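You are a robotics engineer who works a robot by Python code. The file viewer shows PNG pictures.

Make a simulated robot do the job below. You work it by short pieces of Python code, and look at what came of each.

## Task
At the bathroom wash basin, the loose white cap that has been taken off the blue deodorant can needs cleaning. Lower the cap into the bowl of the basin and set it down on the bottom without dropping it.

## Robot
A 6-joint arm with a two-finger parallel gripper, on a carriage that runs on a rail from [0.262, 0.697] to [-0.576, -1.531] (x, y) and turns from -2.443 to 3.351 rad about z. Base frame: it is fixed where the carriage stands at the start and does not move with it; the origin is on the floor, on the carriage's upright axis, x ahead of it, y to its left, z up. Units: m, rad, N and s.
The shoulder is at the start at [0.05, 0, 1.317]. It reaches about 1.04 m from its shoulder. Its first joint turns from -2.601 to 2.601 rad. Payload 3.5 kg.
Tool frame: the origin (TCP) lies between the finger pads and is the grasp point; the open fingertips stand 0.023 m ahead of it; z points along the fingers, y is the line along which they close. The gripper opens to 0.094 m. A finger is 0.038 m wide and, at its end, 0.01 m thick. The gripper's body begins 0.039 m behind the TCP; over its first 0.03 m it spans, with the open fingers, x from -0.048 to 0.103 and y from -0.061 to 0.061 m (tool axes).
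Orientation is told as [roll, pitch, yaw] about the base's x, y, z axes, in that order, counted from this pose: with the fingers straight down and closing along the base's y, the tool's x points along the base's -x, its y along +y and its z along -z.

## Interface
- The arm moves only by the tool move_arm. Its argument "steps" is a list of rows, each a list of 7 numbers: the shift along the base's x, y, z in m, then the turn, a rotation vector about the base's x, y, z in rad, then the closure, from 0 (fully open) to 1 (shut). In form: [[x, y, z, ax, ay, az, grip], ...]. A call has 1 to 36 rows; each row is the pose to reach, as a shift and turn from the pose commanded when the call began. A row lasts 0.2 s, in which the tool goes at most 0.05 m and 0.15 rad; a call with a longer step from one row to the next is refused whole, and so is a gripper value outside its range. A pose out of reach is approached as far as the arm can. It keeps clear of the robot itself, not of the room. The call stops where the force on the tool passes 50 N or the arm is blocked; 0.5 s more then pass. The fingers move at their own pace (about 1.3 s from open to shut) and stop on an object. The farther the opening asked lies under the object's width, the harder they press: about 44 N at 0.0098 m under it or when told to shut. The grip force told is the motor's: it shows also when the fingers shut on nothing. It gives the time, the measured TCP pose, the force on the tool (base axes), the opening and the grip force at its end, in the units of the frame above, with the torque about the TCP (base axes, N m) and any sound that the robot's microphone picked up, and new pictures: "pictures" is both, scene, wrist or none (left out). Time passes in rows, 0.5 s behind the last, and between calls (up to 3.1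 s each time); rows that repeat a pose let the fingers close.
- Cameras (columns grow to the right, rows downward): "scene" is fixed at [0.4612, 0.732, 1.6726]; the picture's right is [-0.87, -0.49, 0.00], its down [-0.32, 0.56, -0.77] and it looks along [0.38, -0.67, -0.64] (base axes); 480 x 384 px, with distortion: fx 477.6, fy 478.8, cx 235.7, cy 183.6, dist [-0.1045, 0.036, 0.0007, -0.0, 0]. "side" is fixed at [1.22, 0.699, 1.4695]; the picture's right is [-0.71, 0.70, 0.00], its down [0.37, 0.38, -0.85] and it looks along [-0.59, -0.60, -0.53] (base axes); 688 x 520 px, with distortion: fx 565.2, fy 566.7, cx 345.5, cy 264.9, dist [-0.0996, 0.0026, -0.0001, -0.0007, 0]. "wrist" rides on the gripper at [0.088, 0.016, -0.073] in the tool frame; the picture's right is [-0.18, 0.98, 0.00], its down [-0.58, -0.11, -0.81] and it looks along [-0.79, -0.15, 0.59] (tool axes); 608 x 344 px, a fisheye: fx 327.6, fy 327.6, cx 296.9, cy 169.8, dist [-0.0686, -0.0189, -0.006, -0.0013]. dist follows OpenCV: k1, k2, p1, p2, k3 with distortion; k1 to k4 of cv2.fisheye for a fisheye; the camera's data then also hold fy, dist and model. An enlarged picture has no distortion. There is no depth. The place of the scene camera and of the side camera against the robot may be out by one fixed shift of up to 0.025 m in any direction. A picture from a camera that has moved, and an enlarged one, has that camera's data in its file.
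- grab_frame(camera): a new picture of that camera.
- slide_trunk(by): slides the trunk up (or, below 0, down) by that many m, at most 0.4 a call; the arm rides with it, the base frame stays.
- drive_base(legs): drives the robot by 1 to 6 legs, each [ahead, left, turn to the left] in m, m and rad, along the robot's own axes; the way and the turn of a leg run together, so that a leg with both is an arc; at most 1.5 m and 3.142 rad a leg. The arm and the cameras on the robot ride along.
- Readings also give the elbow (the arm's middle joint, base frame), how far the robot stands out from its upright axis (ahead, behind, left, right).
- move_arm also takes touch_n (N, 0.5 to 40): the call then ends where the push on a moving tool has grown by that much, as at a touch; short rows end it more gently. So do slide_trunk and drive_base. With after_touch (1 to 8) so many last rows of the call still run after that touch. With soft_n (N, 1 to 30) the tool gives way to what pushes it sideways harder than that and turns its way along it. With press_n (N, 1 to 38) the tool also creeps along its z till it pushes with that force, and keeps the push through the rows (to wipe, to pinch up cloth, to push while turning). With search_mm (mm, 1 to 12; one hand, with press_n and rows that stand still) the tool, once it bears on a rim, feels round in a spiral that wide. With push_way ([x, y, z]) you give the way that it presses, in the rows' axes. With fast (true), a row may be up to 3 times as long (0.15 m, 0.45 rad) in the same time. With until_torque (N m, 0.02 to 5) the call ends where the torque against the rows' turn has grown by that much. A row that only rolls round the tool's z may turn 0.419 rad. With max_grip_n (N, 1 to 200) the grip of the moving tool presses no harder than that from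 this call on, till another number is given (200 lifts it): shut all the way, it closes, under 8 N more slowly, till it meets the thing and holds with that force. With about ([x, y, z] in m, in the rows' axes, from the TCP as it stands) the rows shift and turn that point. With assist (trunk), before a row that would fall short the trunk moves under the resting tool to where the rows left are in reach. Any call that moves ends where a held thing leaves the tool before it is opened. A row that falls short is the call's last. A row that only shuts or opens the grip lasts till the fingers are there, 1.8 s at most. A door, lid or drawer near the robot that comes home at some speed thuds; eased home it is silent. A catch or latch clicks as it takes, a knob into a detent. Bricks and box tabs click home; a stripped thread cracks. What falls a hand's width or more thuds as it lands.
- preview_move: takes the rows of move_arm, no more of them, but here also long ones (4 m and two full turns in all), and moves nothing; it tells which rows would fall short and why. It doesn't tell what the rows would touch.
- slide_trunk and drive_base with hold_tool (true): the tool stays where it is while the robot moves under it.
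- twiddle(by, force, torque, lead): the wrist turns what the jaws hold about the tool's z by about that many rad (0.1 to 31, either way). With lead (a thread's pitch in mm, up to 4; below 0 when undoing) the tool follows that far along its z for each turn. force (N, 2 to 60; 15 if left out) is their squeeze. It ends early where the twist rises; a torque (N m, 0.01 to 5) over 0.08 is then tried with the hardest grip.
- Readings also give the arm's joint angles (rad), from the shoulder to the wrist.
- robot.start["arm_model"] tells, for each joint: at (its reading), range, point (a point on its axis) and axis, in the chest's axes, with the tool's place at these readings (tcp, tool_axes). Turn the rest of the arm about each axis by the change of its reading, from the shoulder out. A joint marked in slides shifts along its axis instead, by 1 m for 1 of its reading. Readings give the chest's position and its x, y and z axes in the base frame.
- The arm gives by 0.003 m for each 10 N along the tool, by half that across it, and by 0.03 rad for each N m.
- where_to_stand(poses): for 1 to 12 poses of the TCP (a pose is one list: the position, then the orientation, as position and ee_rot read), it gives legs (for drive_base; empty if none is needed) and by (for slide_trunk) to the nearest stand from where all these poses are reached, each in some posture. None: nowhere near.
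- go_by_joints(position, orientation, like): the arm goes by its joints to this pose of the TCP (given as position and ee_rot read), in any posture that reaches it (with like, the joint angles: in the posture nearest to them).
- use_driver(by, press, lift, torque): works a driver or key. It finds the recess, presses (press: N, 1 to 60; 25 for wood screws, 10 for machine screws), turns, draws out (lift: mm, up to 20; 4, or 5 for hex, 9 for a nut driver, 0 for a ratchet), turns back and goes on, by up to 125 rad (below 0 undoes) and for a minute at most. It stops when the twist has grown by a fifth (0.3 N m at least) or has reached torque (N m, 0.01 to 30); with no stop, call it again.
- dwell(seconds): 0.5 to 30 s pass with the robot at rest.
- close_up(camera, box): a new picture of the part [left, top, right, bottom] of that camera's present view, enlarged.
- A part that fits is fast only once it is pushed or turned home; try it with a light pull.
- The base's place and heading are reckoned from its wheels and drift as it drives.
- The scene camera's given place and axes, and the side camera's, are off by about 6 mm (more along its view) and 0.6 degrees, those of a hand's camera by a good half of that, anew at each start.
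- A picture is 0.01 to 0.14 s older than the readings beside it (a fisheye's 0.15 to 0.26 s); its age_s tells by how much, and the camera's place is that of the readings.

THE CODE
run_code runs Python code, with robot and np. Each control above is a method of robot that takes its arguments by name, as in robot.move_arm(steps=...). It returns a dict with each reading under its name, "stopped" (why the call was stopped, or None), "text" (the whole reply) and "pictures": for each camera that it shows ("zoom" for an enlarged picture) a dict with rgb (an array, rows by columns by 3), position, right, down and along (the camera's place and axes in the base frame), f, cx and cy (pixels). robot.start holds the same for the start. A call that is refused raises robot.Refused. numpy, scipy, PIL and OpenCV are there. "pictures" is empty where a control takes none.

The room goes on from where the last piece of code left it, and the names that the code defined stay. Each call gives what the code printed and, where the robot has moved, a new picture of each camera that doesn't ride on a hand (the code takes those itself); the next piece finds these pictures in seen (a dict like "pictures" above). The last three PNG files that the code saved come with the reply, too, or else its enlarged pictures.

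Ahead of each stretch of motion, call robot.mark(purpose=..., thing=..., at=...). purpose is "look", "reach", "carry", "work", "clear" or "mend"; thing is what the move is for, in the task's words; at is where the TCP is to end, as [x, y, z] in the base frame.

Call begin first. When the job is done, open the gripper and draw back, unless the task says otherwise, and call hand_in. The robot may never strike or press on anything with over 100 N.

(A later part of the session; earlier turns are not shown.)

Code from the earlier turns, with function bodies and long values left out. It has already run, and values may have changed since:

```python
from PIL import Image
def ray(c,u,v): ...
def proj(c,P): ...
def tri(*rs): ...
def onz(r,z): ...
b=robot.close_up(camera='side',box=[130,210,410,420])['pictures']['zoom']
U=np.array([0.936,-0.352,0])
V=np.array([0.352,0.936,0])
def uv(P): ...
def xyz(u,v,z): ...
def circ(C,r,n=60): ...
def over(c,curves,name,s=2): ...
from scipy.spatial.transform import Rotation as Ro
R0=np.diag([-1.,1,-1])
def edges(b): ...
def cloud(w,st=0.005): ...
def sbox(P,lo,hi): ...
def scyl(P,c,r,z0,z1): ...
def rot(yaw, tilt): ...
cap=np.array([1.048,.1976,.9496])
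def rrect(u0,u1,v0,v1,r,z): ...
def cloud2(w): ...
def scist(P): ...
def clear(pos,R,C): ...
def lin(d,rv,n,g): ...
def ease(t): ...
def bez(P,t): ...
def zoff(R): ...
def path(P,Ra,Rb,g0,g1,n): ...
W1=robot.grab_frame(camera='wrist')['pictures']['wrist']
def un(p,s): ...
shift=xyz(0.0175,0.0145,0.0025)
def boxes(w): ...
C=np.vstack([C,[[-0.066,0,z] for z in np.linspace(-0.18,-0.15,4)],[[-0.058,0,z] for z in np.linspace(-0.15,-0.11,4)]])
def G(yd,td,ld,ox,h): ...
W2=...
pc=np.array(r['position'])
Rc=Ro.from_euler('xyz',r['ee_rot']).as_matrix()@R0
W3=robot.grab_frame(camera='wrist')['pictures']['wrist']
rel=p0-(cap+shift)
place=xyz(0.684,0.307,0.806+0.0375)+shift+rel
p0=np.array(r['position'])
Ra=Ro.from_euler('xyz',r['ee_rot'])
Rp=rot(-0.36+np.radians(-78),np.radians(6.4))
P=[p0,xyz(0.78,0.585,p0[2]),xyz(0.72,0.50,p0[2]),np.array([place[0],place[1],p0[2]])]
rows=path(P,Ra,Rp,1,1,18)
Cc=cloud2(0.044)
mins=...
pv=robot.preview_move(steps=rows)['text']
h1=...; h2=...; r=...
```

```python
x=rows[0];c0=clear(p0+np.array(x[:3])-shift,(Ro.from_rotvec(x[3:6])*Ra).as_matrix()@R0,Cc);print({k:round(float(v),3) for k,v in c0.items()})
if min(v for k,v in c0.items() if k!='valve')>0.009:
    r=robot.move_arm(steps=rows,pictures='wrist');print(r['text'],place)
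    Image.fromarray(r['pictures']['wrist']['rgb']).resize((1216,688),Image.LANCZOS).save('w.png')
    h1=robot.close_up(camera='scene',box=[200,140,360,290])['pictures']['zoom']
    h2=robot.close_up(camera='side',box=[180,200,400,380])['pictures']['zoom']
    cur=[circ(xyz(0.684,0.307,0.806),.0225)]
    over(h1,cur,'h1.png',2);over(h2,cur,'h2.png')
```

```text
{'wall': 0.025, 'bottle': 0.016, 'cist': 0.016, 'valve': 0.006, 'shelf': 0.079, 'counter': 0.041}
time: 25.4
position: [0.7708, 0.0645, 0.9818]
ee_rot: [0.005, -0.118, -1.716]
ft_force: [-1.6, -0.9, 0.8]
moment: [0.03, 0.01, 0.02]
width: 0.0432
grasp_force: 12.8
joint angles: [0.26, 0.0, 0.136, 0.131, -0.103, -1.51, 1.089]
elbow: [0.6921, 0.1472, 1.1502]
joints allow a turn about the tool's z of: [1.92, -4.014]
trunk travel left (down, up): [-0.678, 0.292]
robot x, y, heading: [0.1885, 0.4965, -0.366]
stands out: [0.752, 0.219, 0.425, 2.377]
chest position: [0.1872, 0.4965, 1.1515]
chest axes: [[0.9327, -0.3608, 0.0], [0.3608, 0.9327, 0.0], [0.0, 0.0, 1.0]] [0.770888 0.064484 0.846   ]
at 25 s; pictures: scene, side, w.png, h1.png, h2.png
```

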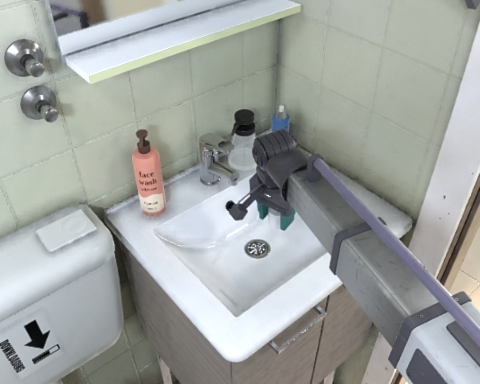

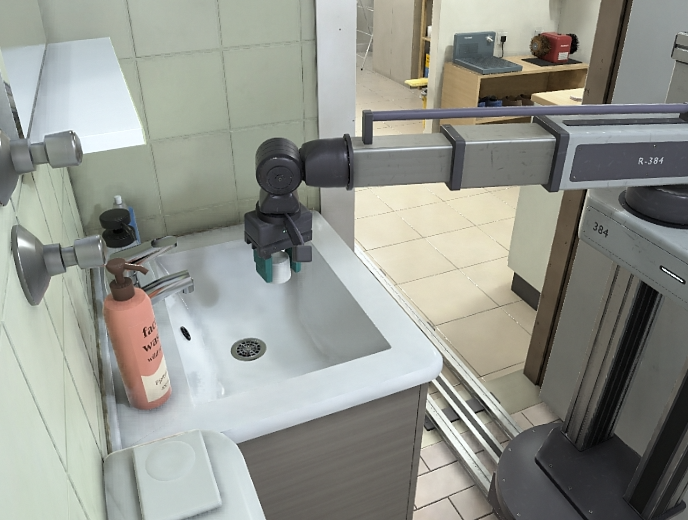

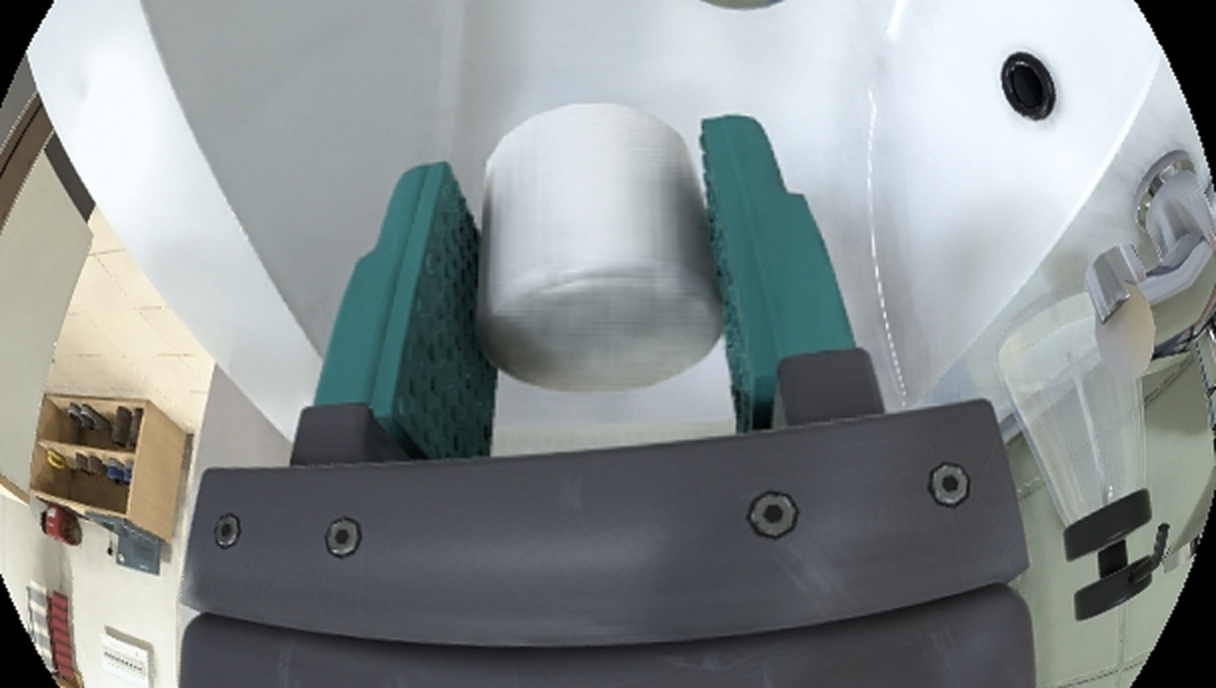

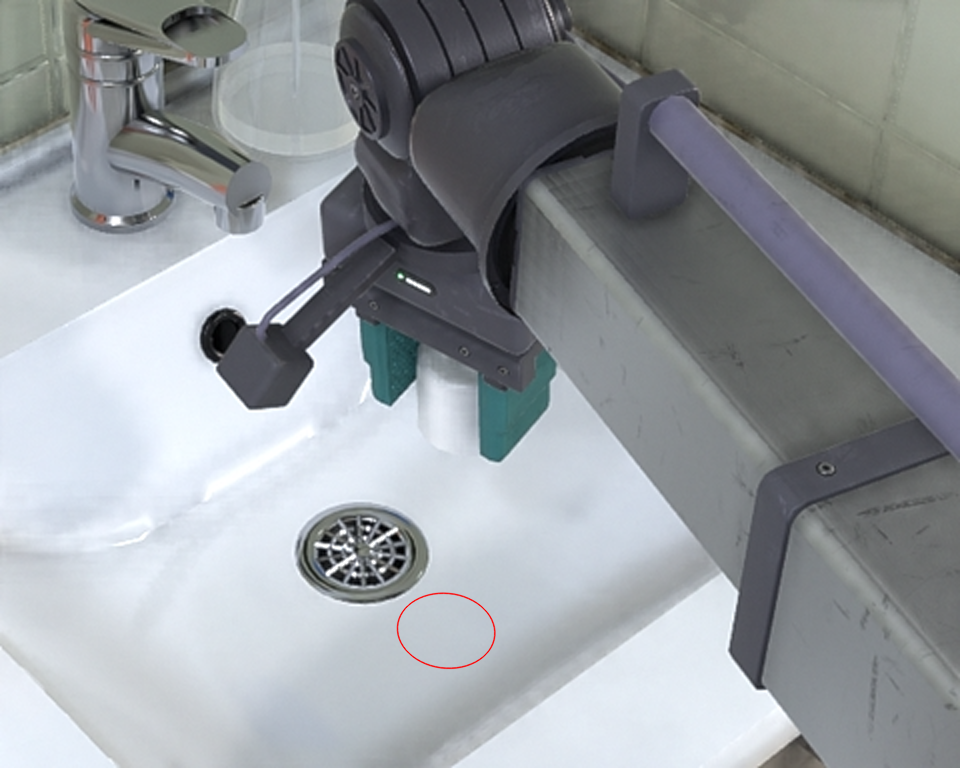

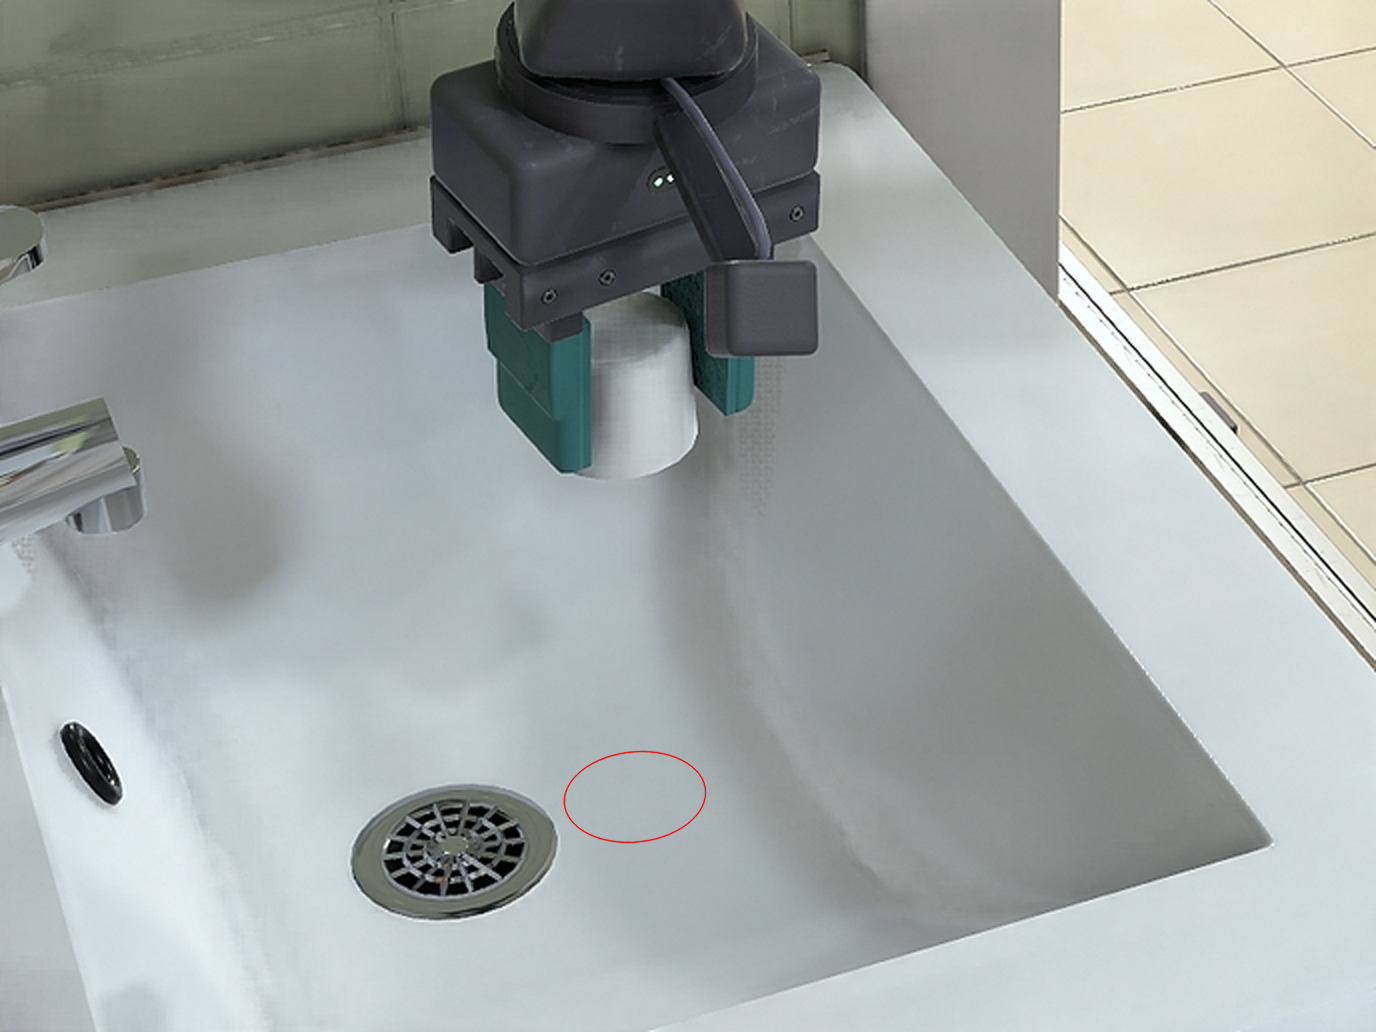

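```python
robot.mark(purpose='carry',thing='white cap',at=[float(x) for x in place])
r=robot.slide_trunk(by=-0.115);print(r['text'])
if not r['stopped']:
    r=robot.slide_trunk(by=-0.028,touch_n=2.5);print(r['text'])
W4=robot.grab_frame(camera='wrist')['pictures']['wrist']
Image.fromarray(W4['rgb']).resize((1216,688),Image.LANCZOS).save('w.png')
h1=robot.close_up(camera='scene',box=[220,200,320,290])['pictures']['zoom']
h2=robot.close_up(camera='side',box=[220,275,350,375])['pictures']['zoom']
over(h1,[],'h1.png',2);over(h2,[],'h2.png')
```

```text
time: 27.2
position: [0.7707, 0.065, 0.8662]
ee_rot: [0.005, -0.115, -1.716]
ft_force: [1.4, -0.3, -0.1]
moment: [0.02, -0.02, 0.02]
width: 0.0432
grasp_force: 12.5
joint angles: [0.26, 0.0, 0.136, 0.131, -0.099, -1.511, 1.089]
elbow: [0.692, 0.1415, 1.0376]
trunk travel left (down, up): [-0.563, 0.407]
robot x, y, heading: [0.1885, 0.4965, -0.366]
stands out: [0.752, 0.218, 0.425, 2.377]
chest position: [0.1868, 0.4964, 1.0386]
chest axes: [[0.9327, -0.3608, 0.0], [0.3608, 0.9327, 0.0], [0.0, 0.0, 1.0]]
time: 29.3
position: [0.7706, 0.0652, 0.8476]
ee_rot: [0.005, -0.115, -1.716]
ft_force: [0.7, -0.2, -0.6]
moment: [-0.02, 0.02, 0.0]
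width: 0.0432
grasp_force: 11.9
joint angles: [0.262, 0.0, 0.136, 0.131, -0.099, -1.513, 1.089]
elbow: [0.6917, 0.1427, 1.019]
trunk travel left (down, up): [-0.543, 0.427]
robot x, y, heading: [0.1885, 0.4965, -0.366]
stands out: [0.751, 0.219, 0.425, 2.377]
chest position: [0.1861, 0.4965, 1.0184]
chest axes: [[0.9327, -0.3608, 0.0002], [0.3608, 0.9327, -0.0001], [-0.0002, 0.0001, 1.0]]
stopped: the force on the tool changed by as much as was asked; the commanded pose is now the measured one
at 29 s; pictures: scene, side, w.png, h1.png, h2.png
```

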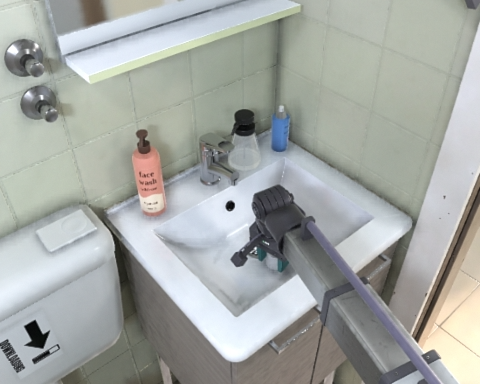

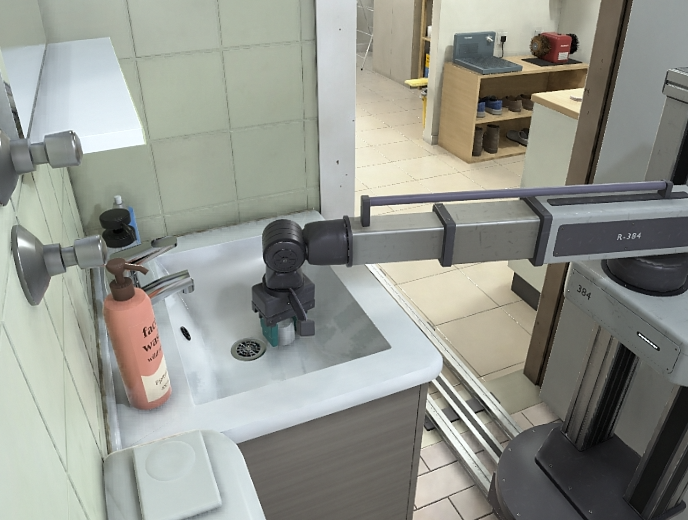

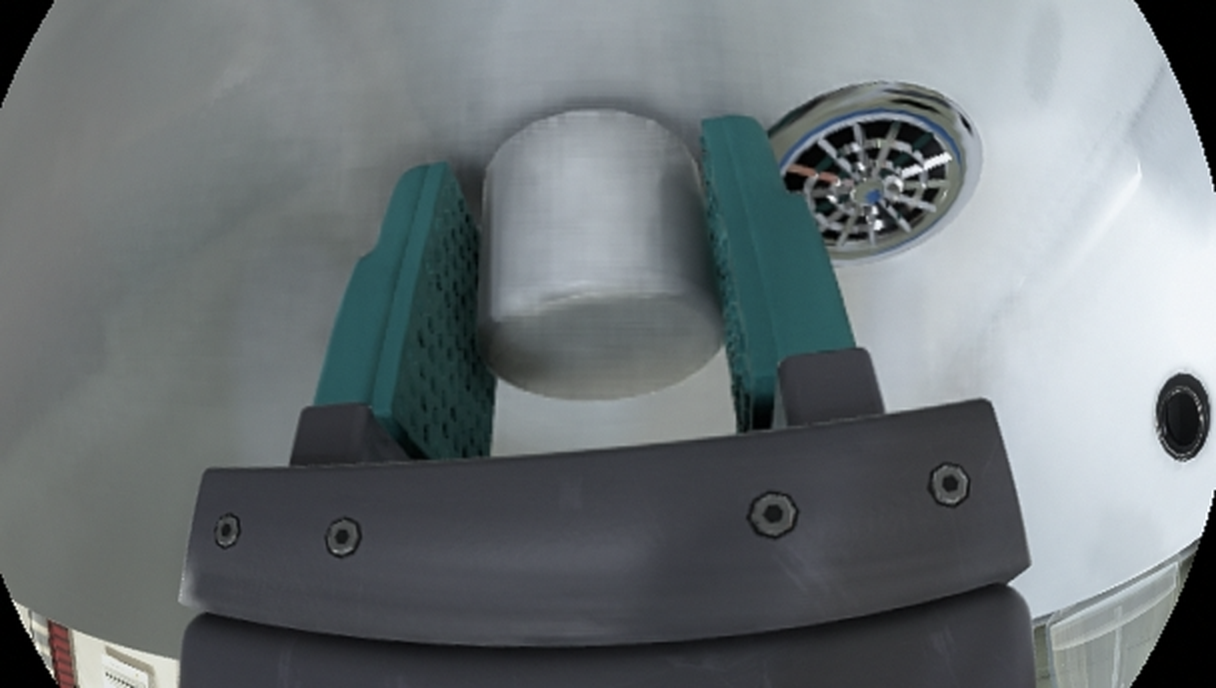

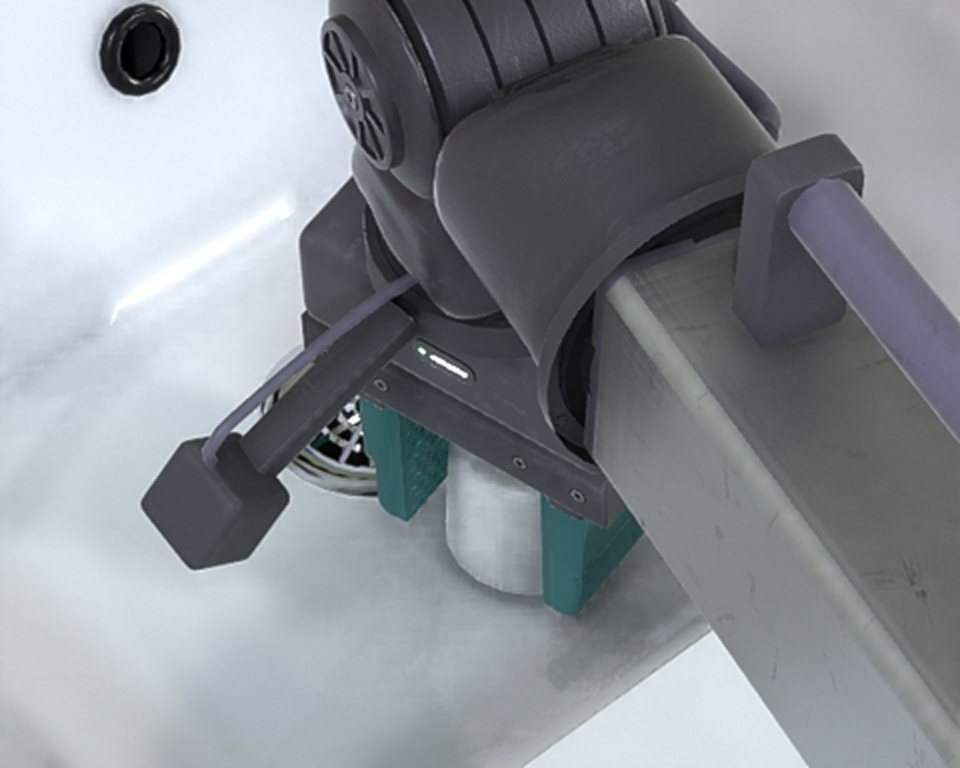

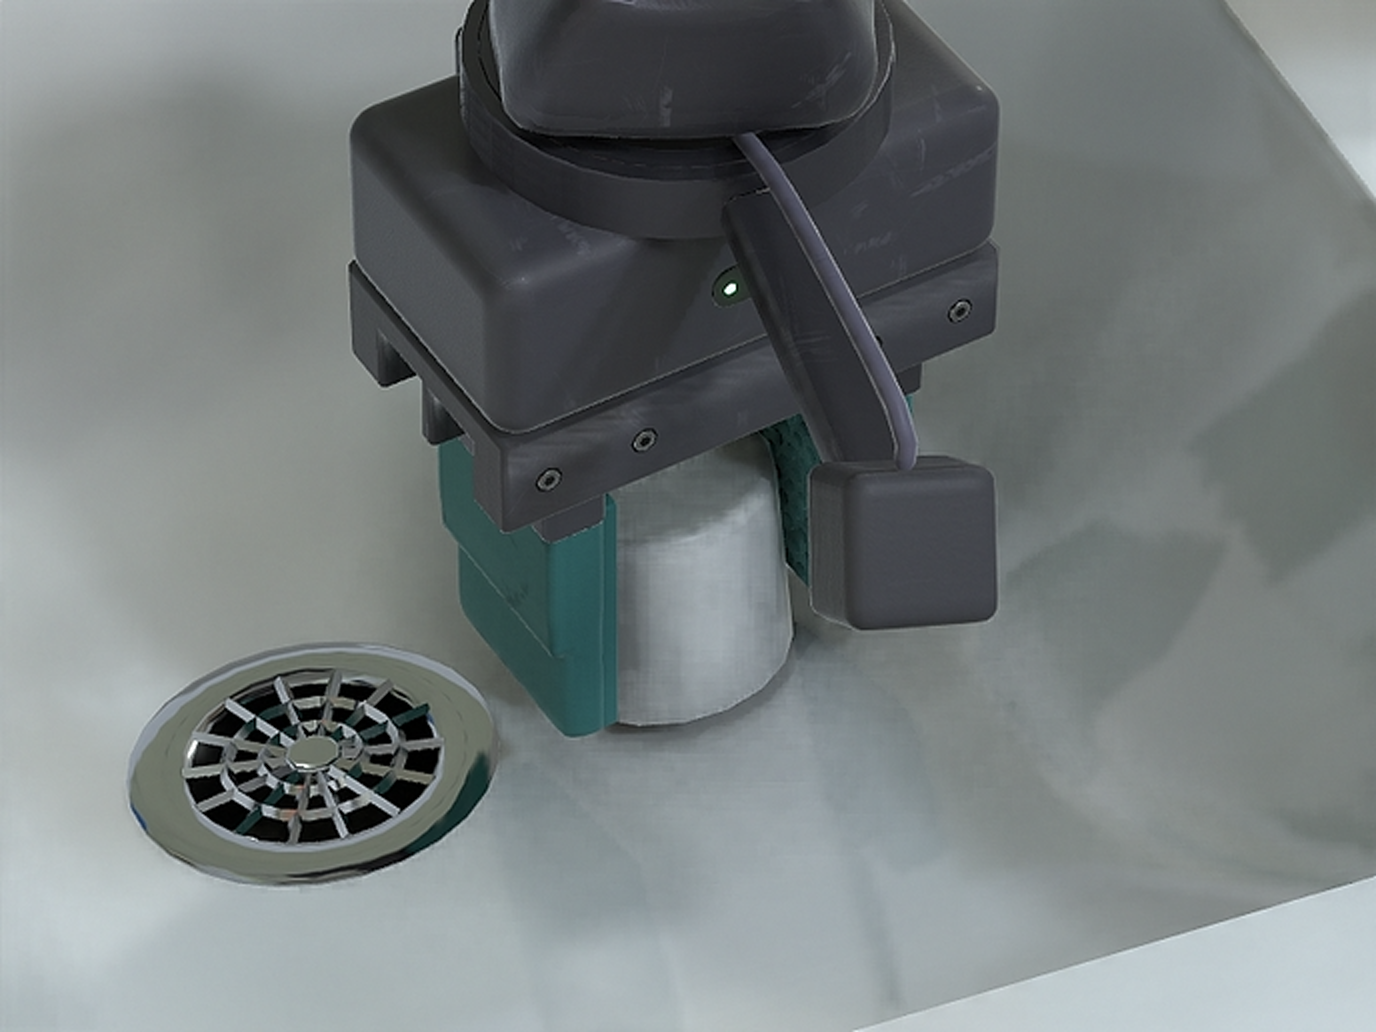

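```python
p0=np.array(r['position']);back=-0.14*U+0.04*V
robot.mark(purpose='clear',thing='white cap',at=[float(x) for x in p0+back+[0,0,0.18]])
r=robot.move_arm(steps=[[0,0,0,0,0,0,0.28]]);print(r['width'],r['stopped'])
if r['width']>0.06:
    r=robot.slide_trunk(by=0.18);print(r['text'])
    p0=np.array(r['position']);Ra=Ro.from_euler('xyz',r['ee_rot'])
    r=robot.move_arm(steps=path([p0,p0+back],Ra,Ra,0.28,0,7));print(r['text'])
h1=robot.close_up(camera='scene',box=[90,90,390,330])['pictures']['zoom']
h2=robot.close_up(camera='side',box=[220,275,350,375])['pictures']['zoom']
over(h1,[],'h1.png',2);over(h2,[],'h2.png',1)
```

```text
0.0644 None
time: 32.6
position: [0.7715, 0.0653, 1.0272]
ee_rot: [0.005, -0.117, -1.716]
ft_force: [0.2, 0.1, 0.1]
moment: [-0.01, -0.01, 0.0]
width: 0.0671
grasp_force: 0.0
joint angles: [0.262, 0.0, 0.136, 0.131, -0.099, -1.513, 1.089]
elbow: [0.6898, 0.1427, 1.1995]
trunk travel left (down, up): [-0.723, 0.247]
robot x, y, heading: [0.1885, 0.4965, -0.366]
stands out: [0.751, 0.219, 0.425, 2.377]
chest position: [0.1866, 0.4951, 1.198]
chest axes: [[0.9327, -0.3608, -0.0001], [0.3608, 0.9327, 0.0], [0.0001, 0.0, 1.0]]
time: 34.5
position: [0.6547, 0.1516, 1.0276]
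ee_rot: [0.011, -0.12, -1.715]
ft_force: [0.6, -0.6, -0.2]
moment: [-0.01, -0.01, -0.02]
width: 0.0923
grasp_force: 0.1
joint angles: [0.258, 0.0, 0.063, 0.058, -0.099, -1.508, 1.091]
elbow: [0.5755, 0.2296, 1.1986]
joints allow a turn about the tool's z of: [1.92, -4.014]
trunk travel left (down, up): [-0.723, 0.247]
robot x, y, heading: [0.1885, 0.4965, -0.366]
stands out: [0.623, 0.219, 0.425, 2.377]
chest position: [0.1865, 0.4952, 1.198]
chest axes: [[0.9327, -0.3608, 0.0], [0.3608, 0.9327, 0.0], [0.0, 0.0, 1.0]]
at 35 s; pictures: scene, side, h1.png, h2.png
```

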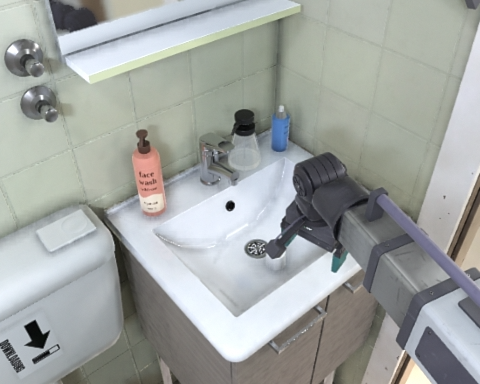

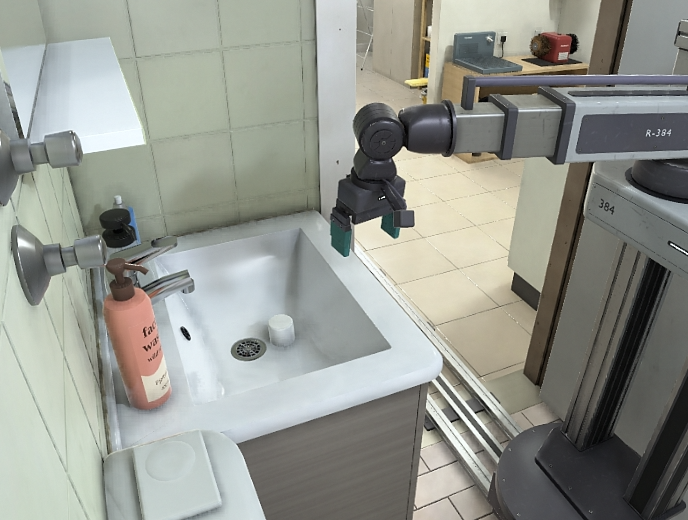

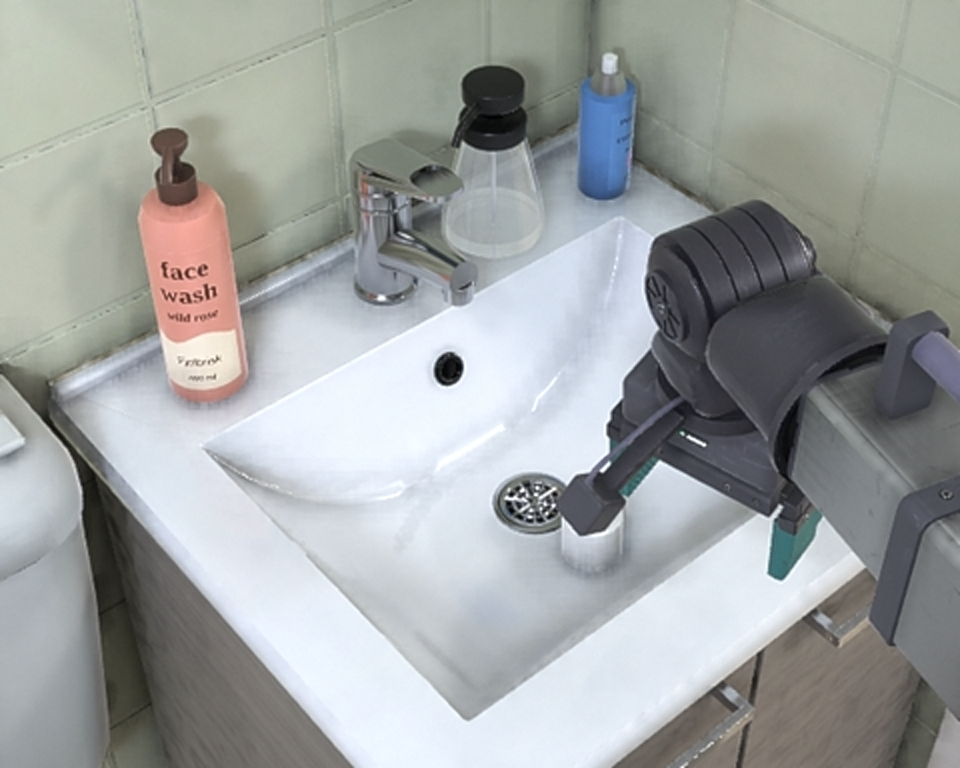

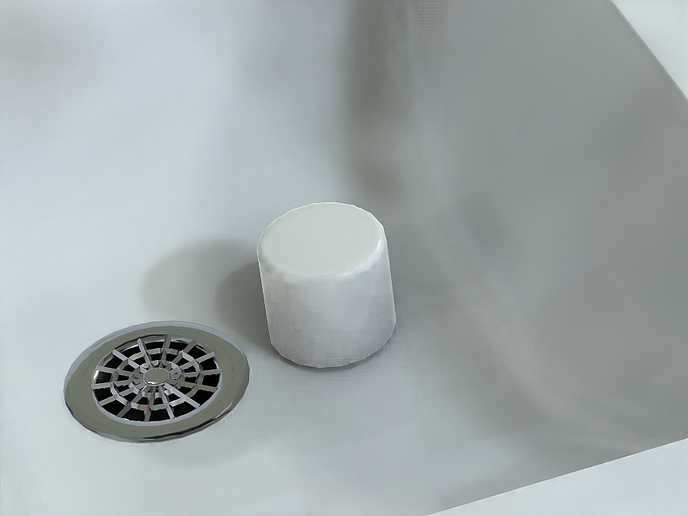

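Request:
hand_in()

```text
Handed in.
```

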